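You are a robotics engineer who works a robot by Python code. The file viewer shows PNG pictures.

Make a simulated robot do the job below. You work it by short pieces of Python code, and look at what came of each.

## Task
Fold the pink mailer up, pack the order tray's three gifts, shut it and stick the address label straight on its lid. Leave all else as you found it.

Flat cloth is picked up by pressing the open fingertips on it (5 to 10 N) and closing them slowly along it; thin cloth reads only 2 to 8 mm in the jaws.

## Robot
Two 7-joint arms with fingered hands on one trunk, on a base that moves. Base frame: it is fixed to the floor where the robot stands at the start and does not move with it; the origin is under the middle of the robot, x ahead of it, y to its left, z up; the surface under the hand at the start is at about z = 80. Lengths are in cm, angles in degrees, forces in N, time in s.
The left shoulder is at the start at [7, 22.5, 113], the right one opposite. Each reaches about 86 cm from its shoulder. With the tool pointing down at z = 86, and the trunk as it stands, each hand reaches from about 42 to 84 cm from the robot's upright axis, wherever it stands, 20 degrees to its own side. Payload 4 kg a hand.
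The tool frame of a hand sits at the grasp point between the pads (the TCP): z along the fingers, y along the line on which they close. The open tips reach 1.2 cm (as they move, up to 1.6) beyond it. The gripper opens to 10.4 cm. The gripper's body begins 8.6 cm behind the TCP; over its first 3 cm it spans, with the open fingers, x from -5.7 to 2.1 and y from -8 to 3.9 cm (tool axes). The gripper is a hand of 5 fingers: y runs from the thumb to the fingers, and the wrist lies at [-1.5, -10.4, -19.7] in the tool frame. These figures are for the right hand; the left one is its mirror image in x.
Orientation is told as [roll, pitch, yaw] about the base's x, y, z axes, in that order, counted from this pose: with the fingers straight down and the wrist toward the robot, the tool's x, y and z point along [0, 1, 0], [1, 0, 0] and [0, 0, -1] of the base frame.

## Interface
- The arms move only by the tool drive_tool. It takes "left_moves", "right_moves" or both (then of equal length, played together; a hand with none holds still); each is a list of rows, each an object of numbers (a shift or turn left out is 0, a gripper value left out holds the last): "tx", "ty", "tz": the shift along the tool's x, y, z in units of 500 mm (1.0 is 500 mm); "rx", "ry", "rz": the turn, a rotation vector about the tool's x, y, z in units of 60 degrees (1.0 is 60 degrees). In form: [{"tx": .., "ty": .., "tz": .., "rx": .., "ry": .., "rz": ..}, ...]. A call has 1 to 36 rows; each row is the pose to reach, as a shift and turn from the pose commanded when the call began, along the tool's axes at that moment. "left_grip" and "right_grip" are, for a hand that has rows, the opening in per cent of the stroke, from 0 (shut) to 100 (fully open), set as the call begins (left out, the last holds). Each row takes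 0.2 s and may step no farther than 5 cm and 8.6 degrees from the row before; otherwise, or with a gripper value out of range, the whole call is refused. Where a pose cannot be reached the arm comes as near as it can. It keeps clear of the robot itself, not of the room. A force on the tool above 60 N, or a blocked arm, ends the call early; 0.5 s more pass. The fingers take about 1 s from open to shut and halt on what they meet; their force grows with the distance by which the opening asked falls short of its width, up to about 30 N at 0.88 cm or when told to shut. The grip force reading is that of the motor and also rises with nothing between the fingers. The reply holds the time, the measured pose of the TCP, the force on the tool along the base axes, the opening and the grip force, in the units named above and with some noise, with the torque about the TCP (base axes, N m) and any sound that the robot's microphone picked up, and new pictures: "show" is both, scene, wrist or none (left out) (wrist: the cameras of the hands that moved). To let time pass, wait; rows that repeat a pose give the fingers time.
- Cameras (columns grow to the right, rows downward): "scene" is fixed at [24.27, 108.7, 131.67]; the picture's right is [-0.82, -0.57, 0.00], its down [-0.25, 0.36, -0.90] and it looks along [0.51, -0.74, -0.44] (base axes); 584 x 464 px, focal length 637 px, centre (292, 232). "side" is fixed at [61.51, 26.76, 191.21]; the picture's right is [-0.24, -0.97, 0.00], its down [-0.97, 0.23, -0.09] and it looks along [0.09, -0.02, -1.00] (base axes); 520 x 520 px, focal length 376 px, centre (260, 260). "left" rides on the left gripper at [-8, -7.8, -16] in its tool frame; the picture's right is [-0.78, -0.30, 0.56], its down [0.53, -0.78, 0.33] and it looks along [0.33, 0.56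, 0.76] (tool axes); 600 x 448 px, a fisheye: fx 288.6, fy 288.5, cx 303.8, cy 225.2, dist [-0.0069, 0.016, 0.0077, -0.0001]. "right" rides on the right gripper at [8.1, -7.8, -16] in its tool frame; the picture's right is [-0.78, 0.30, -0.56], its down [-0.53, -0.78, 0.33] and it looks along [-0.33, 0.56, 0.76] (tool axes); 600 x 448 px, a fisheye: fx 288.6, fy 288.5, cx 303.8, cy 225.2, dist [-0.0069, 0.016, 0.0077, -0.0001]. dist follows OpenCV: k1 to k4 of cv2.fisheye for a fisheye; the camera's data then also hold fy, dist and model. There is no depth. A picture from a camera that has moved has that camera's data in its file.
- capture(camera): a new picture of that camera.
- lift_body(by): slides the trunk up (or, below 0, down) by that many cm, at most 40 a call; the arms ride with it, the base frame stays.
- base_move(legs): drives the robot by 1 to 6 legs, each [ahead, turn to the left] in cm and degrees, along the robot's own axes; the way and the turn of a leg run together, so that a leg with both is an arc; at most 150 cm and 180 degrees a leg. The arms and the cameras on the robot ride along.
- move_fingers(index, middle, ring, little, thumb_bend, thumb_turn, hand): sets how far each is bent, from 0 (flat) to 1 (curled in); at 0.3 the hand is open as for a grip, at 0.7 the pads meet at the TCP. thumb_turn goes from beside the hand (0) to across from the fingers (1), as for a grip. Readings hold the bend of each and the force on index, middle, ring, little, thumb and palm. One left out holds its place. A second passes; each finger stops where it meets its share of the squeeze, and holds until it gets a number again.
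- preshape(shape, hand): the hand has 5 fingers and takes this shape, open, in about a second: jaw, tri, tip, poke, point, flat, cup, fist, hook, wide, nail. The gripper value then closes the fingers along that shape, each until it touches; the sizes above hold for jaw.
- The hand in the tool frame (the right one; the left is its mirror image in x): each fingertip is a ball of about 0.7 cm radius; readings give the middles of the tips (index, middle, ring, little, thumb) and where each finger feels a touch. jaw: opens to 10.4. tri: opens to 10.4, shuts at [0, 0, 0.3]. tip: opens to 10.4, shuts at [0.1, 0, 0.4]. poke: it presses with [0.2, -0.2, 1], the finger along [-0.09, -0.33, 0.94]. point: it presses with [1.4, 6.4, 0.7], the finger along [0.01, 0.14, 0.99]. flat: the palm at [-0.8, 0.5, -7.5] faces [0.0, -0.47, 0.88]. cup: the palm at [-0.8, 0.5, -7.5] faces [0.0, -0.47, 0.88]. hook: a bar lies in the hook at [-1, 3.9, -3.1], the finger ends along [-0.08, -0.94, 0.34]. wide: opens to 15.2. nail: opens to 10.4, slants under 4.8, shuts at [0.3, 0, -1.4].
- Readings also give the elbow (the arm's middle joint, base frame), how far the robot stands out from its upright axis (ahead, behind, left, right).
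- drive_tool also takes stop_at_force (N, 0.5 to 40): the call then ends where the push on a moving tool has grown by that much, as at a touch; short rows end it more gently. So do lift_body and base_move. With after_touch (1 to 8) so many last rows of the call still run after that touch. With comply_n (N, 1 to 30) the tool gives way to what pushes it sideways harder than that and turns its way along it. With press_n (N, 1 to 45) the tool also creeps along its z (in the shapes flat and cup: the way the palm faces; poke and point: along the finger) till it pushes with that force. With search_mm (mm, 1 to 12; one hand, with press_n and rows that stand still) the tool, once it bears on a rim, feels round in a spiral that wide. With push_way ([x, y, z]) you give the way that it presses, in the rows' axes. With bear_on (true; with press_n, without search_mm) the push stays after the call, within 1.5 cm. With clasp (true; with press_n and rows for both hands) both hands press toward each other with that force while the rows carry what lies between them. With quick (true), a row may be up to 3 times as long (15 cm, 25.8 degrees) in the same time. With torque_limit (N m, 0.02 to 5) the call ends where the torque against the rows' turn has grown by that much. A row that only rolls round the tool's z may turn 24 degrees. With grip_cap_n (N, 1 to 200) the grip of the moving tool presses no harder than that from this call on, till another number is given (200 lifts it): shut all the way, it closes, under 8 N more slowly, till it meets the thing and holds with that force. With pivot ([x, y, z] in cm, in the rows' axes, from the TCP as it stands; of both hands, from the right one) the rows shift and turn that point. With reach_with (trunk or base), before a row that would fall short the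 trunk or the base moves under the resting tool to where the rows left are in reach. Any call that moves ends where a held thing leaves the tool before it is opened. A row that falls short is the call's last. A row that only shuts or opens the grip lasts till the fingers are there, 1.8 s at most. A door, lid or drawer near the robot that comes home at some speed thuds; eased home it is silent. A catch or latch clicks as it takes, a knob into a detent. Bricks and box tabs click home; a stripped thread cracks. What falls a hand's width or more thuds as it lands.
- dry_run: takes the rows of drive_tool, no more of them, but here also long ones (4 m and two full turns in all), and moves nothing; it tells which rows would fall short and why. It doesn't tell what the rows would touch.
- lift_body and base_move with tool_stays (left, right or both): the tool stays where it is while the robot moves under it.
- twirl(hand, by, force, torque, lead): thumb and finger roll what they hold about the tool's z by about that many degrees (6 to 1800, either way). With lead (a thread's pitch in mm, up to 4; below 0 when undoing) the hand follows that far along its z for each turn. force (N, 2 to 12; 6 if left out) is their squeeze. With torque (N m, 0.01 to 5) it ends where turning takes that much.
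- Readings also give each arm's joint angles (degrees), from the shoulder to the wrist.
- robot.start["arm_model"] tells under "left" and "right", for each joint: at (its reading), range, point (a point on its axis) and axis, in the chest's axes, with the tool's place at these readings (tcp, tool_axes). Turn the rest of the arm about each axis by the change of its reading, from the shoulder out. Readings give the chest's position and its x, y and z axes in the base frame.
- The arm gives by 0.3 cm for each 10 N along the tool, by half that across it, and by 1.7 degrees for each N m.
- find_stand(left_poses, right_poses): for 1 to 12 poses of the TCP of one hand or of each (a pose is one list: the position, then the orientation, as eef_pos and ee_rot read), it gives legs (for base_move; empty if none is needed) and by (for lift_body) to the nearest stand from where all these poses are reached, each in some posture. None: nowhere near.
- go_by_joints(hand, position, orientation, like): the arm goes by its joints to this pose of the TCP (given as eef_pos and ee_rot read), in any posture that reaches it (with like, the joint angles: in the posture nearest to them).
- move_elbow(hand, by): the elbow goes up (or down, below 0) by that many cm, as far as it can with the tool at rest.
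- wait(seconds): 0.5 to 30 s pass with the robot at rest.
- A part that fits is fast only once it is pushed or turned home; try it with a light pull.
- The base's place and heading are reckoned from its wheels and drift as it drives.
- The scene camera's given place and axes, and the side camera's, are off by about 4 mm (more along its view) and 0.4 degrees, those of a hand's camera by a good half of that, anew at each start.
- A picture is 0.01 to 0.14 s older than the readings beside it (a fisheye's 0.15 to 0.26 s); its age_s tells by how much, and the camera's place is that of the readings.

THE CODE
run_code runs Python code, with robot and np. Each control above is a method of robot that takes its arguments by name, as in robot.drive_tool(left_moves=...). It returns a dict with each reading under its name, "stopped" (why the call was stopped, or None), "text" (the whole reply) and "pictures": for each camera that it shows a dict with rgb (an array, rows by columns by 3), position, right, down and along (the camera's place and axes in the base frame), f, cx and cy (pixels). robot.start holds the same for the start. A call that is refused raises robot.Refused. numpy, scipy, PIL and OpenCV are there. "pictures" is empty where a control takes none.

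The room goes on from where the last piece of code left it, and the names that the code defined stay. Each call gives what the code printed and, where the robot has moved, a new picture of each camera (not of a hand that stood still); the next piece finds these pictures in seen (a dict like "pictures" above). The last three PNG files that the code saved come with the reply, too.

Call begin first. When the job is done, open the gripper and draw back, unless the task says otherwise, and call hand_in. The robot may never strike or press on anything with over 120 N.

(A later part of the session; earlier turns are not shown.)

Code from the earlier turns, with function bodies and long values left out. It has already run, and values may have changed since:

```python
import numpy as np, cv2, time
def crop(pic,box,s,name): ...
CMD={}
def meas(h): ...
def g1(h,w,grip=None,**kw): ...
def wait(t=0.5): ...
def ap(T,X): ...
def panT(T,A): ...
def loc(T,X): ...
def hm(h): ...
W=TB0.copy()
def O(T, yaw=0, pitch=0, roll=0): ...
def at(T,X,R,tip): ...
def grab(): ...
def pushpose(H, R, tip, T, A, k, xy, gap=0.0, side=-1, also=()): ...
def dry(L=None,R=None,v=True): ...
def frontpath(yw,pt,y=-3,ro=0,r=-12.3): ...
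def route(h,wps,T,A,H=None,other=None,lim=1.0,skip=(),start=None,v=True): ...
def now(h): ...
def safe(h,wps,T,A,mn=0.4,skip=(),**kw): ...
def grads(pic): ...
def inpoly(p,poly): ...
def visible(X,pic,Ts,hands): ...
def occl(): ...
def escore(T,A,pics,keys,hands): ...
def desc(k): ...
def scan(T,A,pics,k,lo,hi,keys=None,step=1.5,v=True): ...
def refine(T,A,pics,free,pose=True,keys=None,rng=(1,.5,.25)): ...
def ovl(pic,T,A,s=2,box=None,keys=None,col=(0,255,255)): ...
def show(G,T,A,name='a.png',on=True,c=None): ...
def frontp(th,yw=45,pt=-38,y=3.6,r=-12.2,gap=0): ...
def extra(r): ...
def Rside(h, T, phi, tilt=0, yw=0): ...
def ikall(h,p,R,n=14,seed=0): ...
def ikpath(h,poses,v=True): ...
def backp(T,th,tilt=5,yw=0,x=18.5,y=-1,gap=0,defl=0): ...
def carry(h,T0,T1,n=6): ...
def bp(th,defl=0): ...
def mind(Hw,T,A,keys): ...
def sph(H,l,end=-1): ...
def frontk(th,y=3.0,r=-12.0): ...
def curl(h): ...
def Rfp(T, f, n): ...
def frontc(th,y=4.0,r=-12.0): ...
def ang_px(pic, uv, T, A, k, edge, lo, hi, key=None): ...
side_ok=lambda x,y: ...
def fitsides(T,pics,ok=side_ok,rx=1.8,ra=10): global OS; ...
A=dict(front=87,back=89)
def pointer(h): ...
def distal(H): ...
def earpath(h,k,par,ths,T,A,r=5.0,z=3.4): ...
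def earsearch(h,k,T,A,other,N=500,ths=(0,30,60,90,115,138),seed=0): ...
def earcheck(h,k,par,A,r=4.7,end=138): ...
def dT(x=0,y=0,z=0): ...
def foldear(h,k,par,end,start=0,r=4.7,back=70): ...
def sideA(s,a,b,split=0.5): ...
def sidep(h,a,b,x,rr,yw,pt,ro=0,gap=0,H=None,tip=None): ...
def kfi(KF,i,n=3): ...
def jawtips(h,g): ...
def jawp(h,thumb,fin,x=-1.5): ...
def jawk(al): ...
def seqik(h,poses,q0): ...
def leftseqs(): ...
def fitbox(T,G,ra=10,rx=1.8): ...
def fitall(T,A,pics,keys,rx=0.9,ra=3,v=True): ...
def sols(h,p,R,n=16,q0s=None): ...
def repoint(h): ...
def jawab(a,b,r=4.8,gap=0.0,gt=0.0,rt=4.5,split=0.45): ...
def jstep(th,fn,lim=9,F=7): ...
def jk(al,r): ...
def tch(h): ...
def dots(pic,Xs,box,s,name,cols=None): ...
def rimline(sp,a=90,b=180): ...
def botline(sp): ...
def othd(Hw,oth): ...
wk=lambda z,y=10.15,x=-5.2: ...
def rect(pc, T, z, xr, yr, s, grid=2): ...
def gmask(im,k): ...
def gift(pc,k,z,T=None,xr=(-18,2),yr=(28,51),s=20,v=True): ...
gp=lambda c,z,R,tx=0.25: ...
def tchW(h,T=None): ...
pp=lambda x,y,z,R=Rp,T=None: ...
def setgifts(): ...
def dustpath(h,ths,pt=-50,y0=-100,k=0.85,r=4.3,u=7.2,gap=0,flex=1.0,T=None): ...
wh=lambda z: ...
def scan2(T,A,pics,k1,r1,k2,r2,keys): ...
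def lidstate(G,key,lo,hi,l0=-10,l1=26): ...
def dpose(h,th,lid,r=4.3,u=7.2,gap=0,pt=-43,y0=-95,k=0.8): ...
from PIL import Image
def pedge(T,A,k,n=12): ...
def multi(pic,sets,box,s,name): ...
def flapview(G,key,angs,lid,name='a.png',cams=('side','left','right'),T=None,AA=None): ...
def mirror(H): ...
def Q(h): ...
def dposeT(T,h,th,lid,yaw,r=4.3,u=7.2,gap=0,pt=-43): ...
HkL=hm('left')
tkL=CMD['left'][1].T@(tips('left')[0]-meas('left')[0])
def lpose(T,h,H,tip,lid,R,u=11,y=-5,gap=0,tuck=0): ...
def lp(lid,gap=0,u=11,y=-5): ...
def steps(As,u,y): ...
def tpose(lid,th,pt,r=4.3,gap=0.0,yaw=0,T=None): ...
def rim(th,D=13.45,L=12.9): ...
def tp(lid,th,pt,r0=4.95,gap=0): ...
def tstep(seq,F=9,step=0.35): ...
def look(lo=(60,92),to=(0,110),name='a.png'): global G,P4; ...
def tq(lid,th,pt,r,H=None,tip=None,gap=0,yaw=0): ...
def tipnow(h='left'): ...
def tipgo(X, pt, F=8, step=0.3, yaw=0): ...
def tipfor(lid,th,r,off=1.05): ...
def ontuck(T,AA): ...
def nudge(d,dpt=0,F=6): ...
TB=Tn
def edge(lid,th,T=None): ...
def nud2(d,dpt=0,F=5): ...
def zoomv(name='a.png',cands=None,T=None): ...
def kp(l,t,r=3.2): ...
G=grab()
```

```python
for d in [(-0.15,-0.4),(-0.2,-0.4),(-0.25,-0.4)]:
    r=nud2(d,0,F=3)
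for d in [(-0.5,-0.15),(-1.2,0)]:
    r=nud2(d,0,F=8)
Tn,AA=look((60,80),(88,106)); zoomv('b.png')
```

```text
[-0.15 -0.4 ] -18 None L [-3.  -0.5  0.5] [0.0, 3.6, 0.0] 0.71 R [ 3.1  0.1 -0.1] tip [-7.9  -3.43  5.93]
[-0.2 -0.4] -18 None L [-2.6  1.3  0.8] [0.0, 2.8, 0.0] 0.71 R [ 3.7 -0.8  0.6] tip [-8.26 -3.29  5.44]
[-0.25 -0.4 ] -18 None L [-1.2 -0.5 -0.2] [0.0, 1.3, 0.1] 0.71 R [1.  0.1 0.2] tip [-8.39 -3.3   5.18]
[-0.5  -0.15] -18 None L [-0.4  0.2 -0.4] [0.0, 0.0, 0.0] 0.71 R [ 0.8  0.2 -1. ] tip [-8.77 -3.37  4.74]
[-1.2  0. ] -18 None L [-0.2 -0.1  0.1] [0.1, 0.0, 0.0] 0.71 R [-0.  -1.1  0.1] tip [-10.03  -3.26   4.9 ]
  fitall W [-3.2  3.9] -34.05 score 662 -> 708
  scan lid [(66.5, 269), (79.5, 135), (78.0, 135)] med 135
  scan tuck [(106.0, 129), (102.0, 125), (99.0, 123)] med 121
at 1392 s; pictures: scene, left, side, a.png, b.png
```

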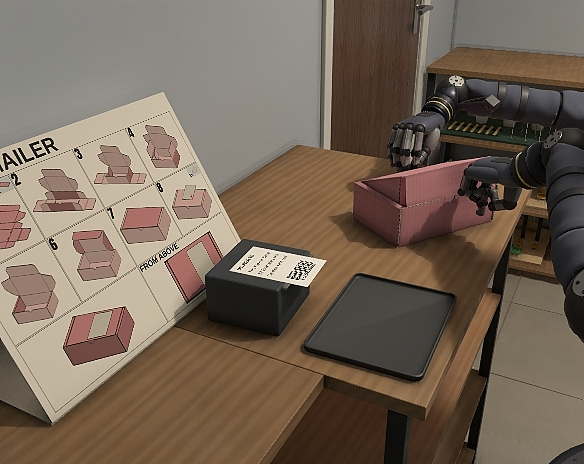

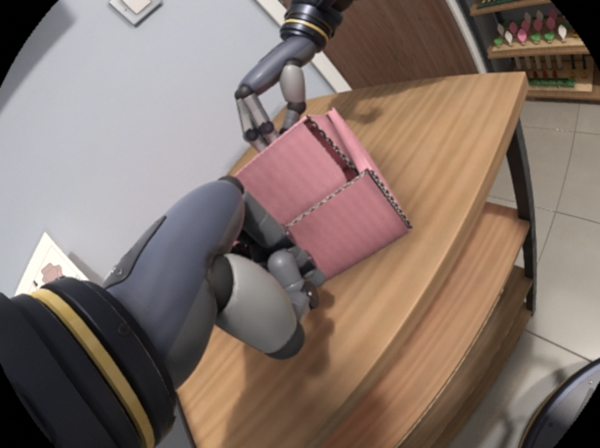

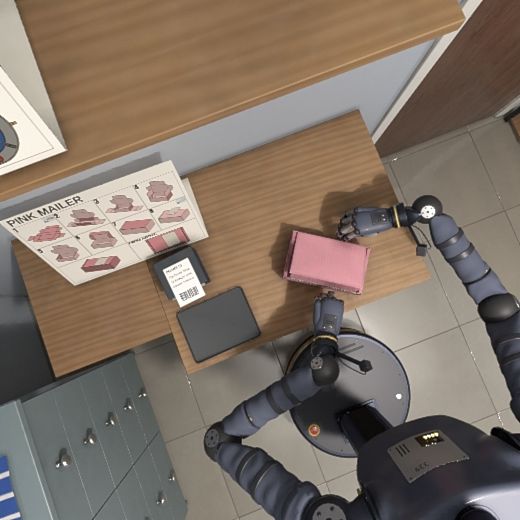

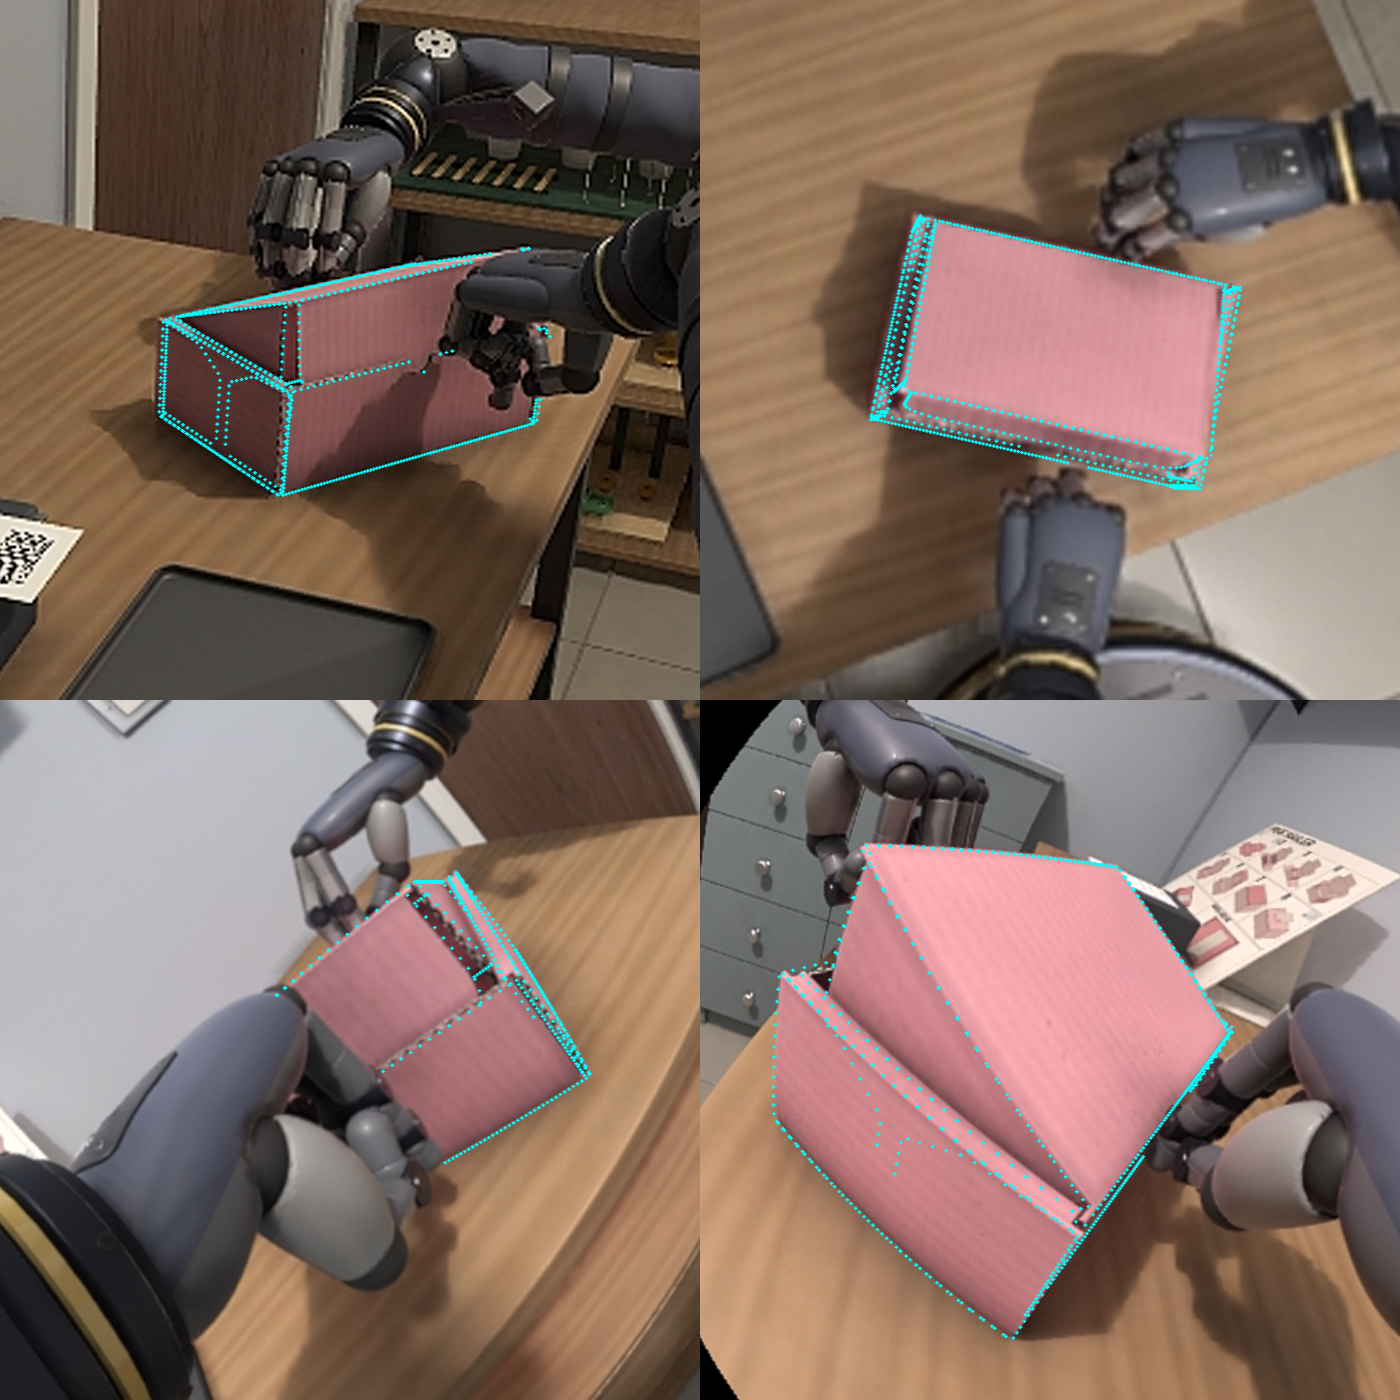

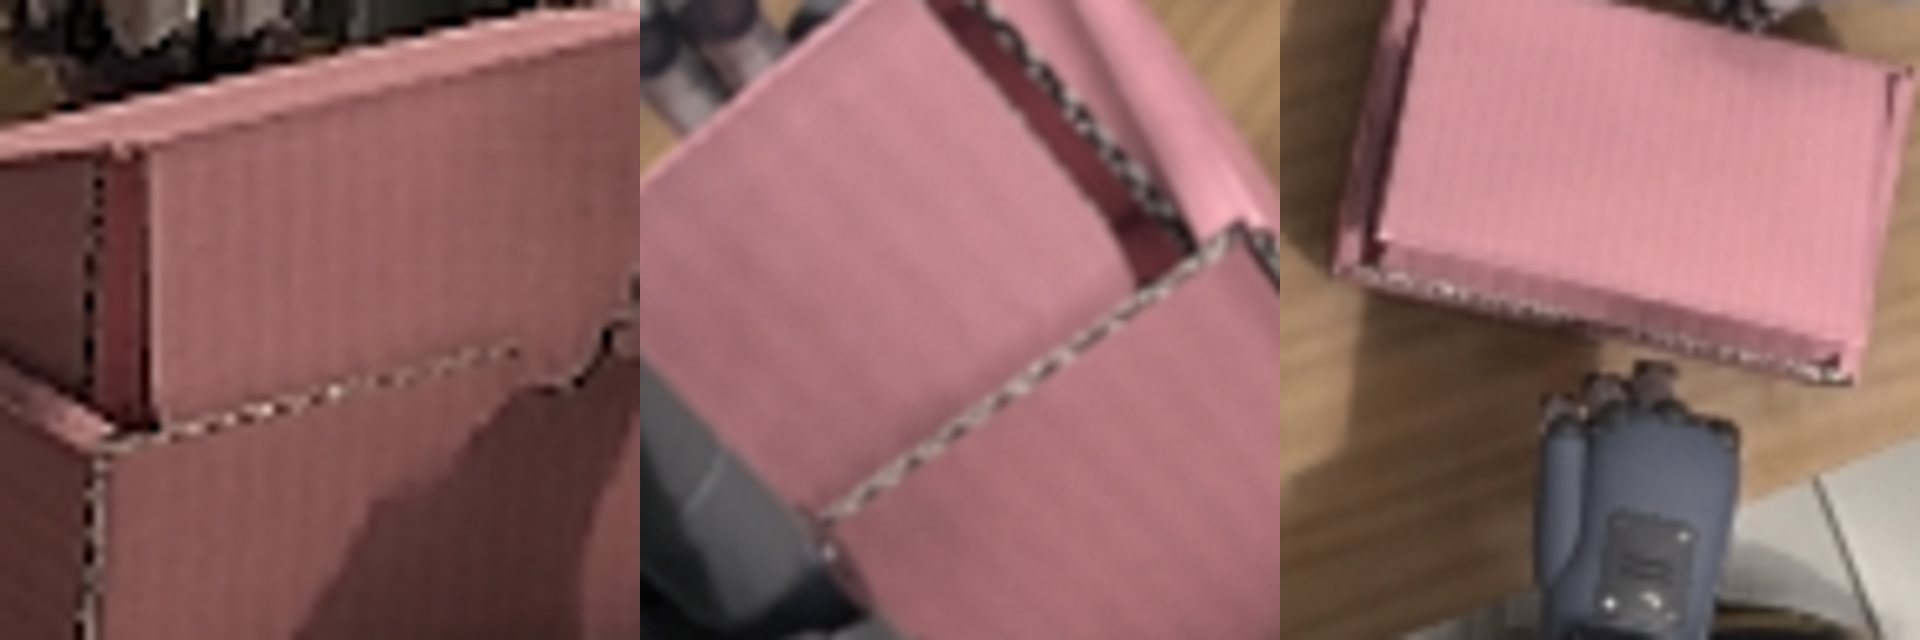

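```python
TB=Tn; setgifts(); B=TB[:3,:3]; A['lid']=66.5; A['tuck']=100
def lq(lid,gap=0,u=11.3,y=-0.5,pt=-12):
    return pushpose(HkL,O(TB,-5,pt,0),tkL,TB,{**A,'lid':lid},'lid',(13.8+u,y),gap)
wl=[at(TB,(-11,-3,6),O(TB,0,-18,0),tkL),at(TB,(-10,-2,14.5),O(TB,-5,-12,0),tkL),at(TB,(-4,-0.5,14.8),O(TB,-5,-12,0),tkL),lq(66.5,gap=0.5)]
safe('left',wl,TB,A,step=1.8,ang=4)
for a in (70,75,80,84,87,89):
    r=g1('left',lq(a),step=0.35,hold=1,stop_at_force=5,quiet=True)
    print(a,r['stopped'],(B.T@np.array(r['left_force'])).round(1),r['left_finger forces'][0],tipnow().round(2),r.get('heard'))
    if r['stopped']: break
Tn,AA=look((80,95),(88,92)); zoomv('b.png')
```

```text
route l {'lid': (0.47, 'ix3', 3)}
L p [62.4   8.11 93.1 ] rpy [  0.1 -12.2 -31.1] F [-0.3 -0.1 -0.8] w 0.0 ff [0.0, 0.1, 0.0, 0.1, 0.0, 0.1] j [ 54  32 -61 116  38 -68  34]
70 None [ 1.3 -0.1  0.4] 0.6 [-3.66 -0.46 11.9 ] None
75 None [-0.8 -0.7  0.5] 1.1 [-3.87 -0.48 10.84] None
80 None [ 0.7 -0.3  0.5] 0.7 [-4.36 -0.48  9.68] None
84 None [ 0.  -0.1  1.1] 1.9 [-4.38 -0.54  9.26] None
87 None [ 0.7 -0.1  2.3] 1.8 [-4.6  -0.52  8.52] None
89 None [0.  0.8 2.4] 1.4 [-4.6  -0.49  7.89] None
  fitall W [-3.08  3.97] -34.28 score 827 -> 861
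  scan lid [(90.0, 266), (93.5, 180)] med 186
  scan tuck [(88.0, 77), (92.0, 74)] med 74
at 1401 s; pictures: scene, left, side, a.png, b.png
```

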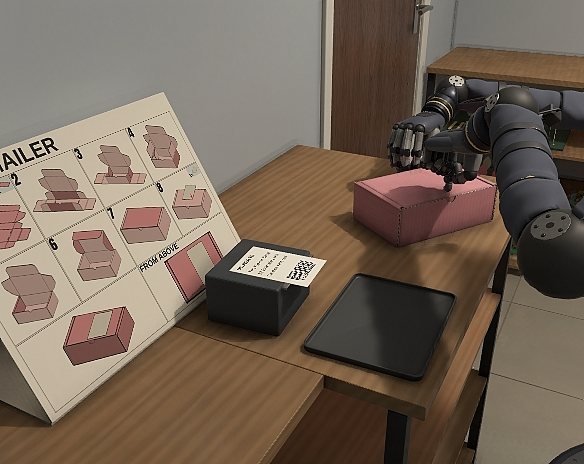

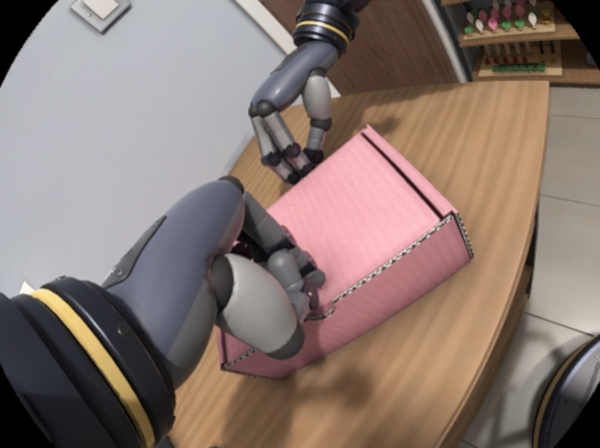

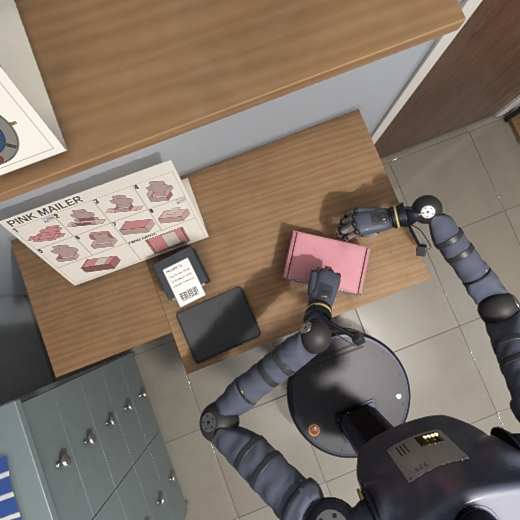

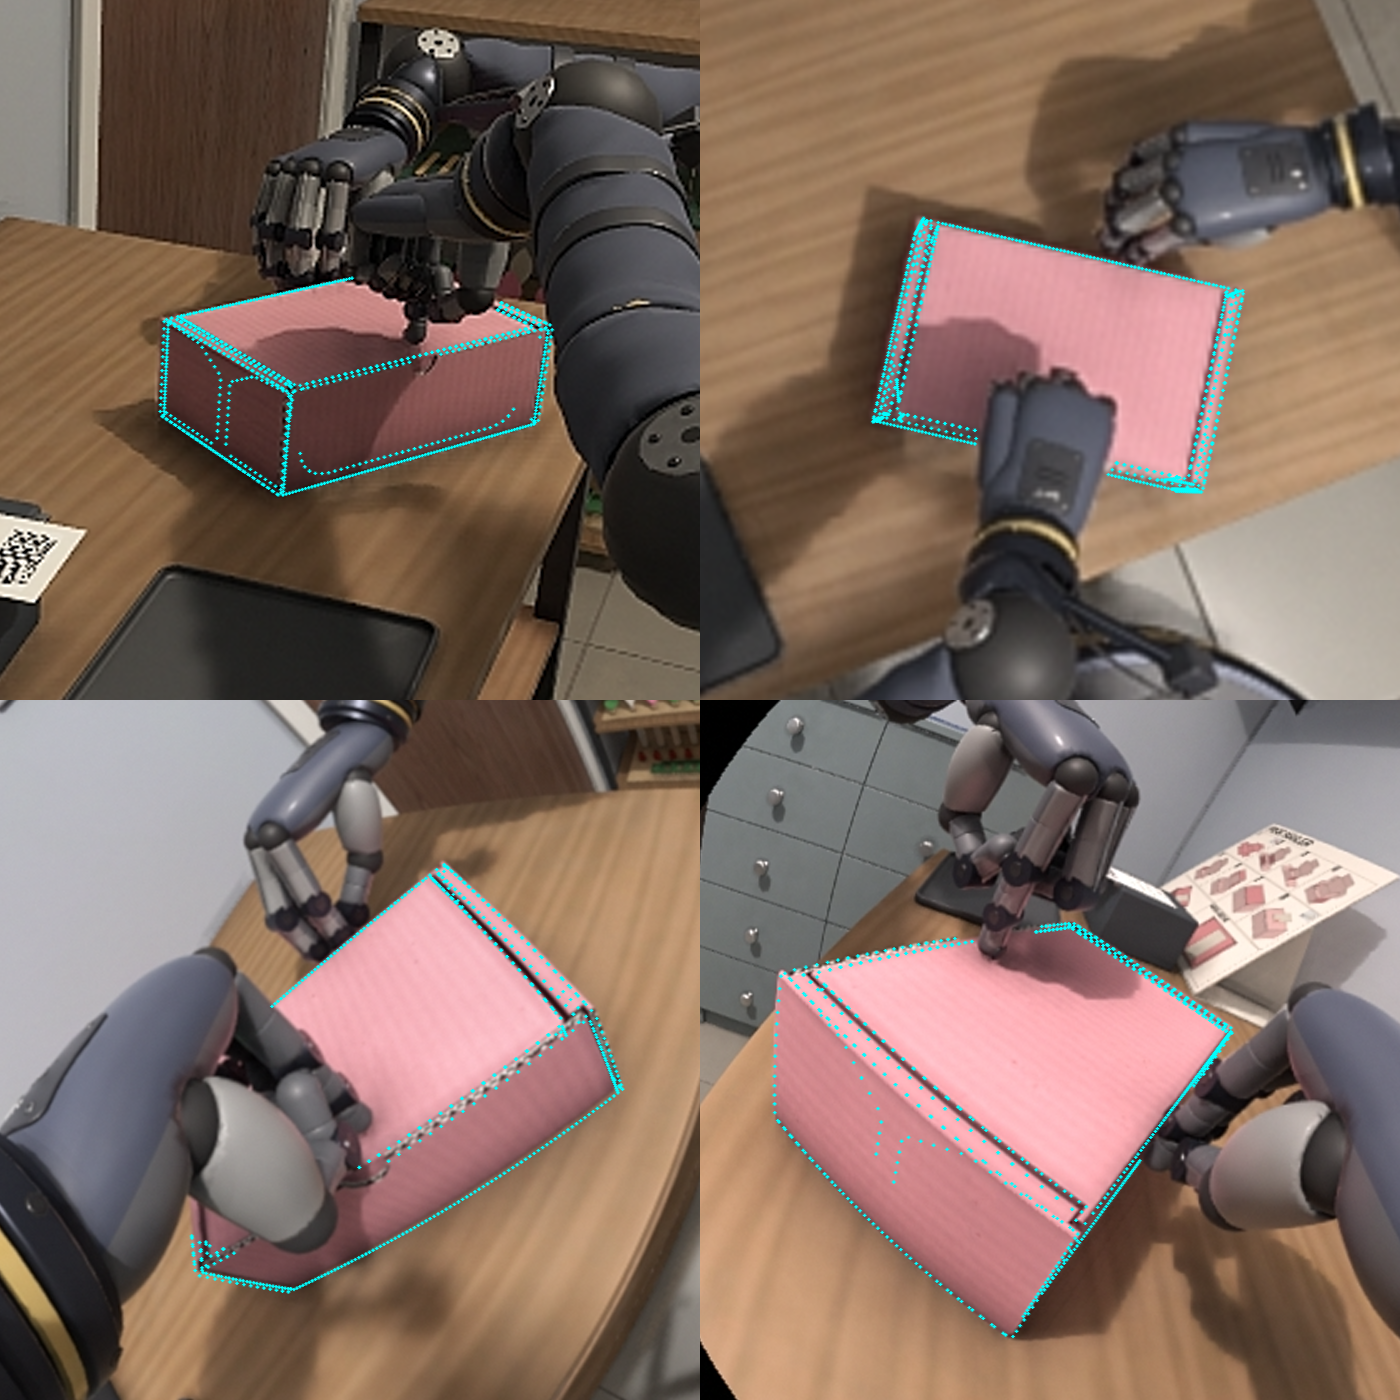

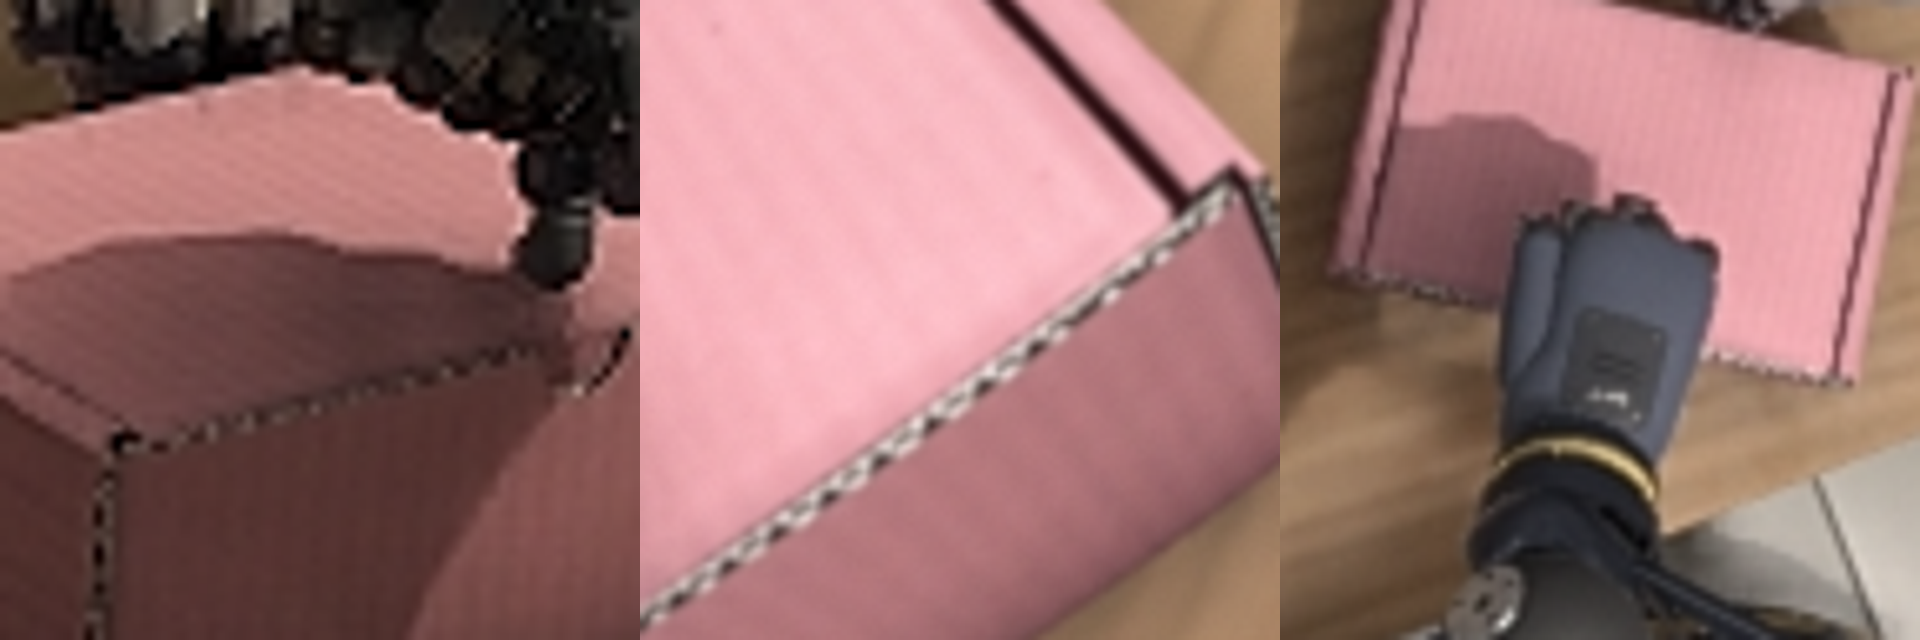

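```python
TB=Tn; setgifts(); B=TB[:3,:3]
for i in range(2):
    r=g1('left',(CMD['left'][0]-[0,0,0.12],None),step=0.12,hold=3,stop_at_force=4,quiet=True)
    print(r['stopped'],(B.T@np.array(r['left_mean force'])).round(1),r['left_finger forces'][0],tipnow().round(2),r.get('heard'))
    if r['left_finger forces'][0]>4: break
r=wait(3); print(r['left_mean force'])
g1('left',(CMD['left'][0]+[0,0,1.0],None),step=0.2)
g1('left',(CMD['left'][0]+[0,0,3.0],None),step=1.0)
wait(2)
Tn,AA=look((80,95),(88,92)); zoomv('b.png'); crop(G['right'],(40,140,260,330),6,'c.png')
```

```text
None [0.6 0.1 1.9] 1.7 [-4.69 -0.71  7.95] None
None [ 0.1 -0.4  1.1] 1.4 [-4.63 -0.7   7.73] None
[0.16, -0.09, 1.0]
L p [61.04  8.69 89.29] rpy [  0.4 -11.8 -31.5] F [0.2 0.1 0.1] w 0.0 ff [0.0, 0.0, 0.0, 0.1, 0.1, 0.0] j [ 50  34 -63 117  34 -64  35]
L p [60.98  8.72 92.29] rpy [  0.4 -11.9 -31.5] F [ 0.5 -0.3  0. ] w 0.0 ff [0.0, 0.0, 0.1, 0.1, 0.0, 0.1] j [ 53  34 -62 119  37 -68  35]
  fitall W [-3.1   3.84] -34.28 score 826 -> 852
  scan lid [(90.0, 282), (91.0, 282), (87.5, 226)] med 191
  scan tuck [(88.0, 97), (92.0, 92)] med 92
at 1411 s; pictures: scene, left, side, a.png, b.png, c.png
```

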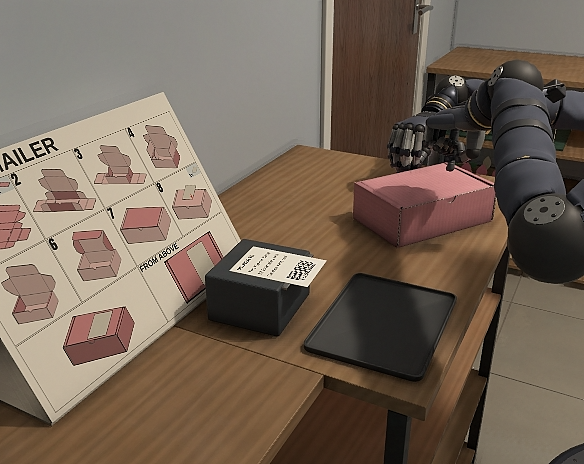

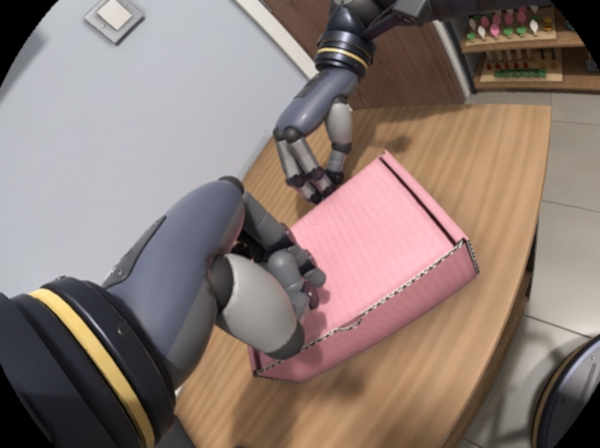

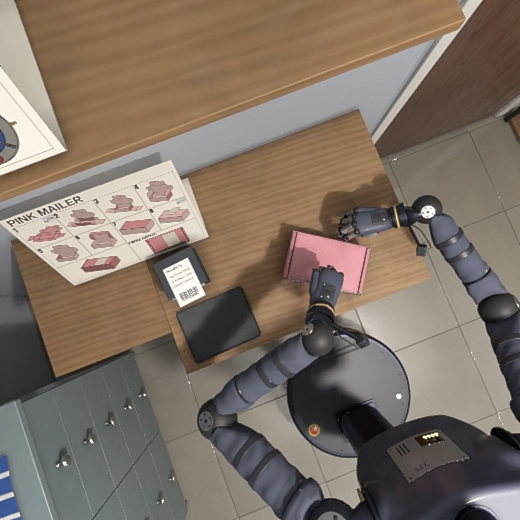

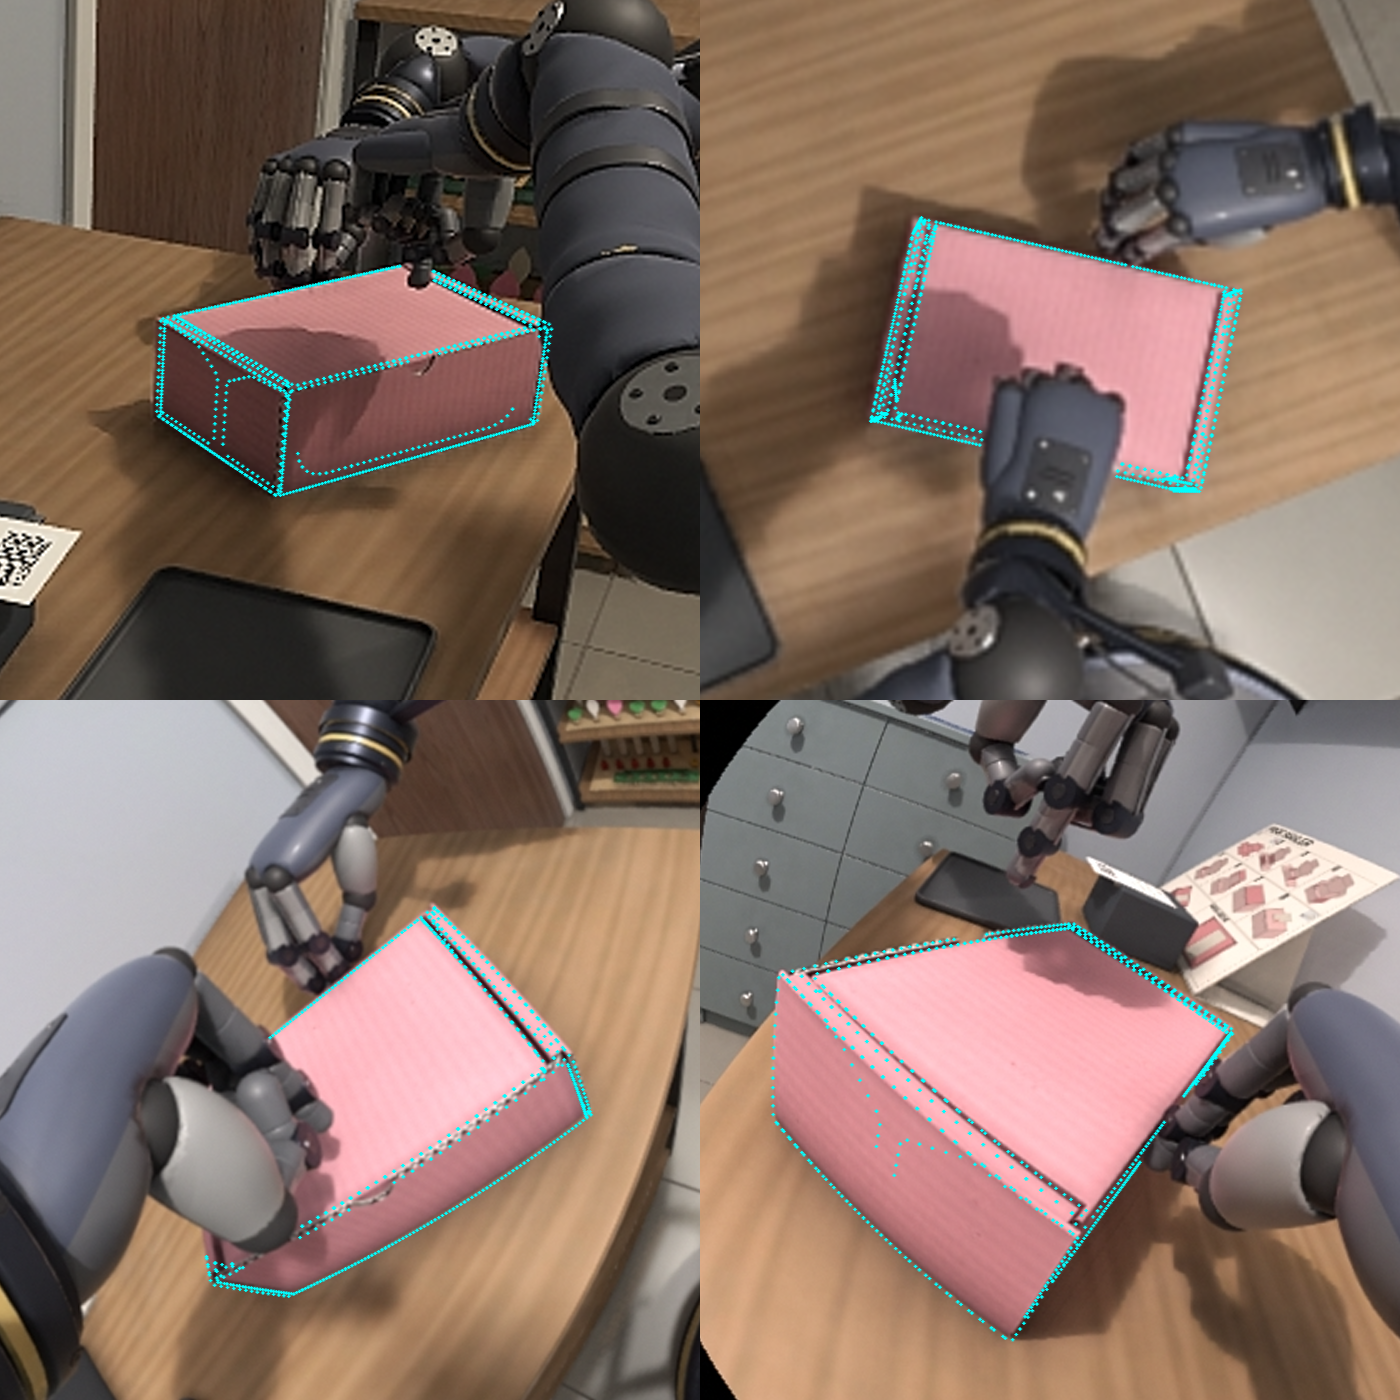

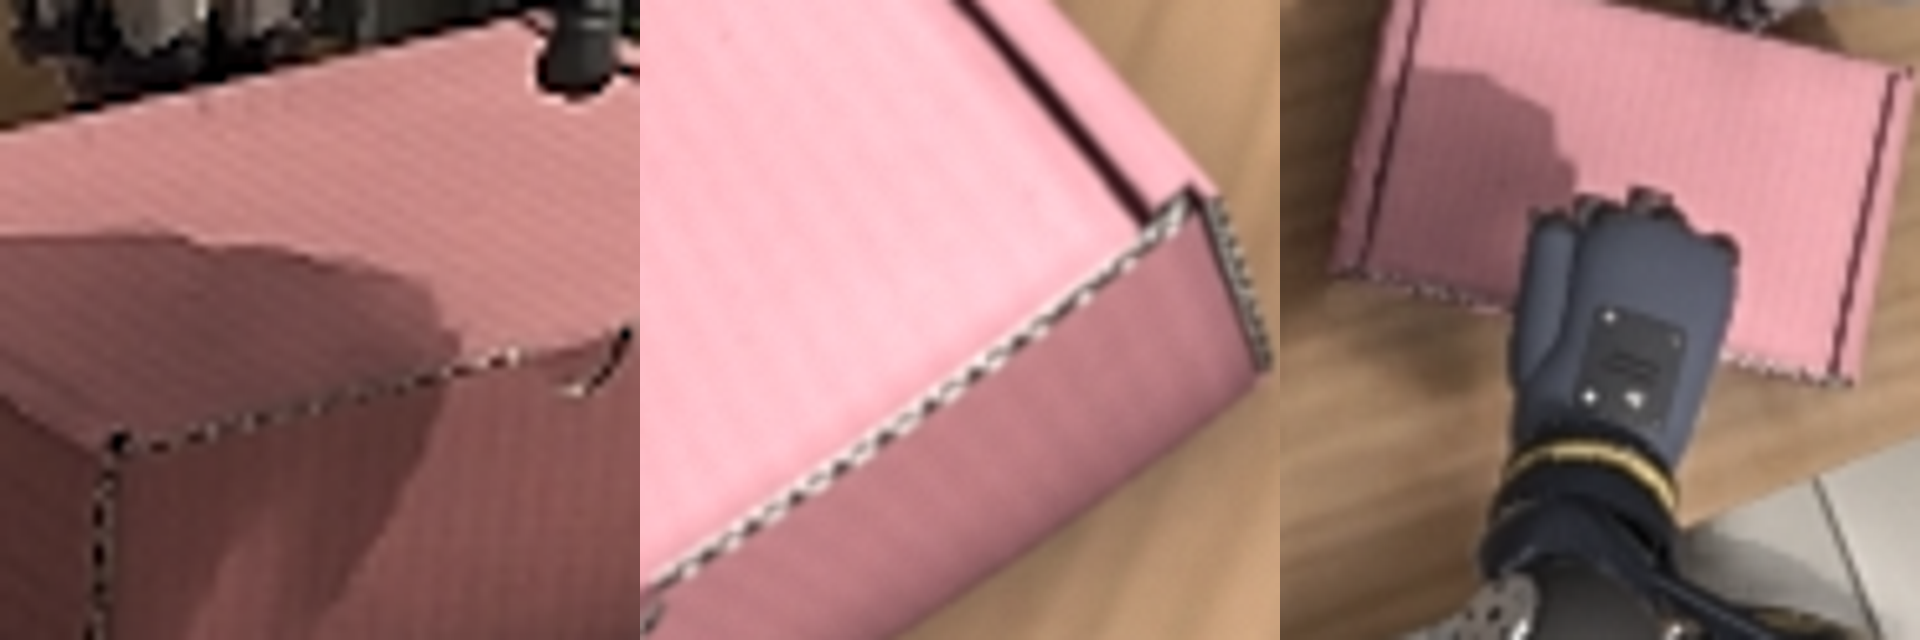

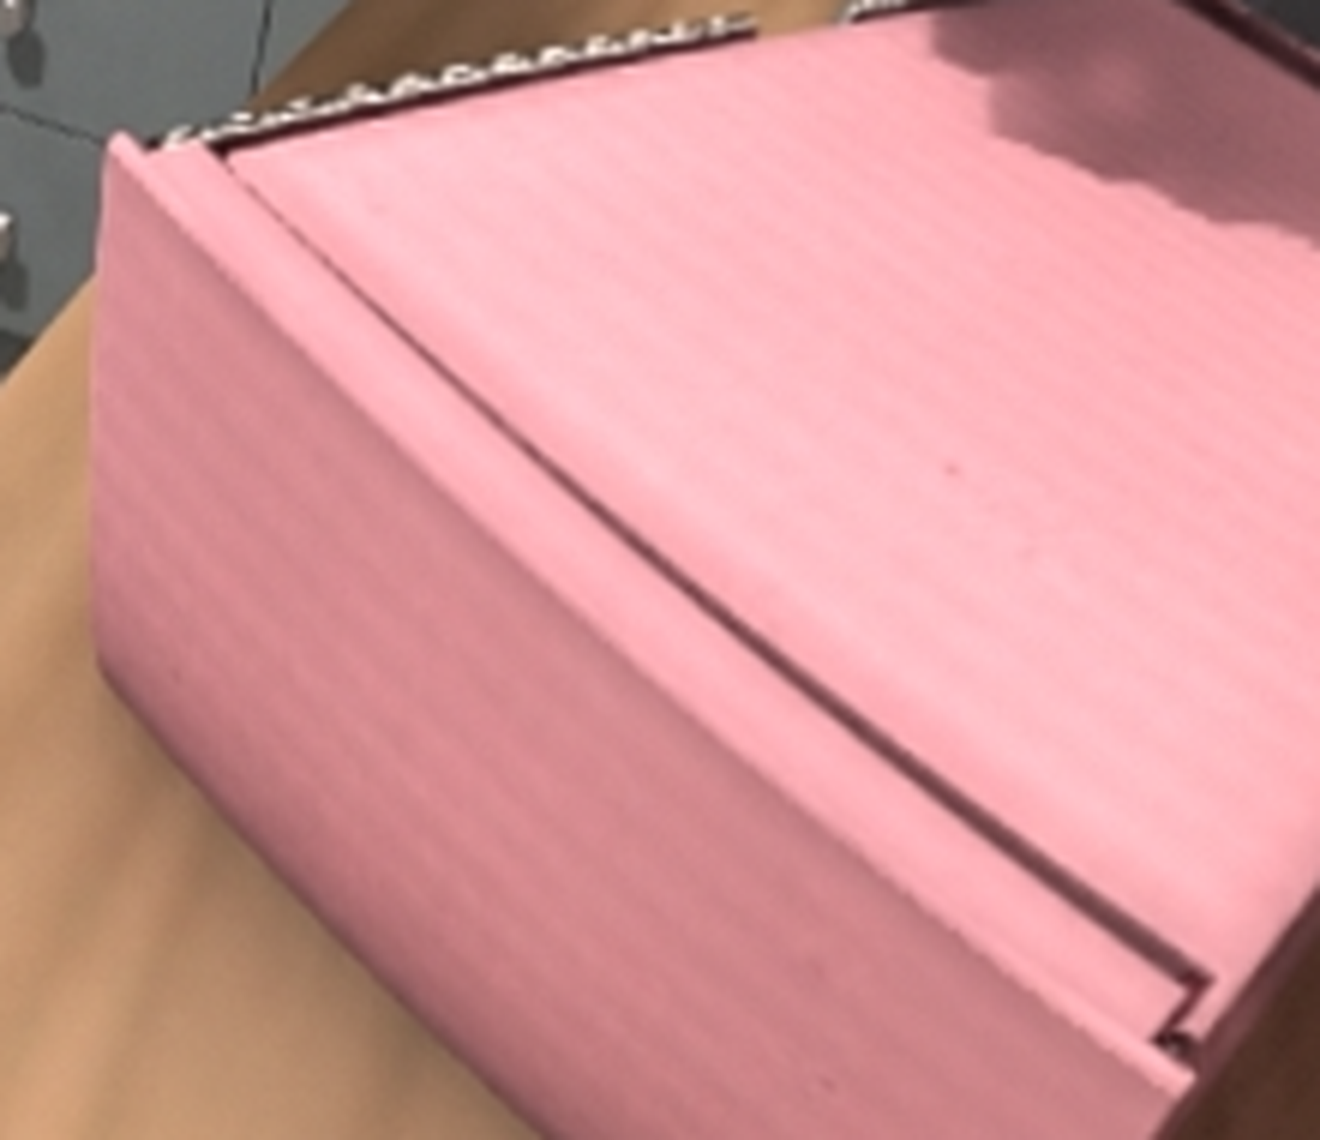

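```python
TB=Tn; setgifts(); B=TB[:3,:3]; A['lid']=90.6; A['tuck']=89
p,R=CMD['right']
safe('right',[(p+B@[1.5,0,0],R),(p+B@[1.5,-2,8],R),(ap(W,[-2,-16,20]),O(W,45,-25,0))],TB,A,mn=-0.3,step=2,ang=5)
wl=[(ap(W,[-10,18,17]),O(W,-20,-20,0)),(ap(W,[-4,44,18]),O(W,5,-30,0))]
print(seqik('left',wl,Q('left')))
safe('left',wl,TB,A,step=2.5,ang=6)
G=grab()
Image.fromarray(G['left']['rgb']).resize((1500,1120),Image.BICUBIC).save('a.png')
```

```text
route r {}
R p [ 69.13 -12.72 100.  ] rpy [  0.1 -25.2  52.8] F [ 0.1  0.3 -0.5] w 0.0 ff [0.0, 0.0, 0.0, 0.0, 0.0, 0.0] j [ 35  55 -24 111  80 -52 -13]
(np.float64(0.0), np.float64(0.0), array([106,  58,  93,   5, 137,  42,  92]), array([[-35.,  53.,  23.],
       [-48.,  61.,  36.]]), array([[ 44.,  53., -51., 139.,  27., -73.,  53.],
       [ 40.,  89., -54., 125.,  14., -42.,  80.]]))
  route l {}
L p [59.16 46.57 97.77] rpy [ -0.3 -30.2  13. ] F [ 0.3  0.3 -0.5] w 0.0 ff [0.0, 0.0, 0.0, 0.0, 0.0, 0.0] j [ 26  89 -40 125  13 -41  81]
at 1418 s; pictures: scene, right, left, side, a.png
```

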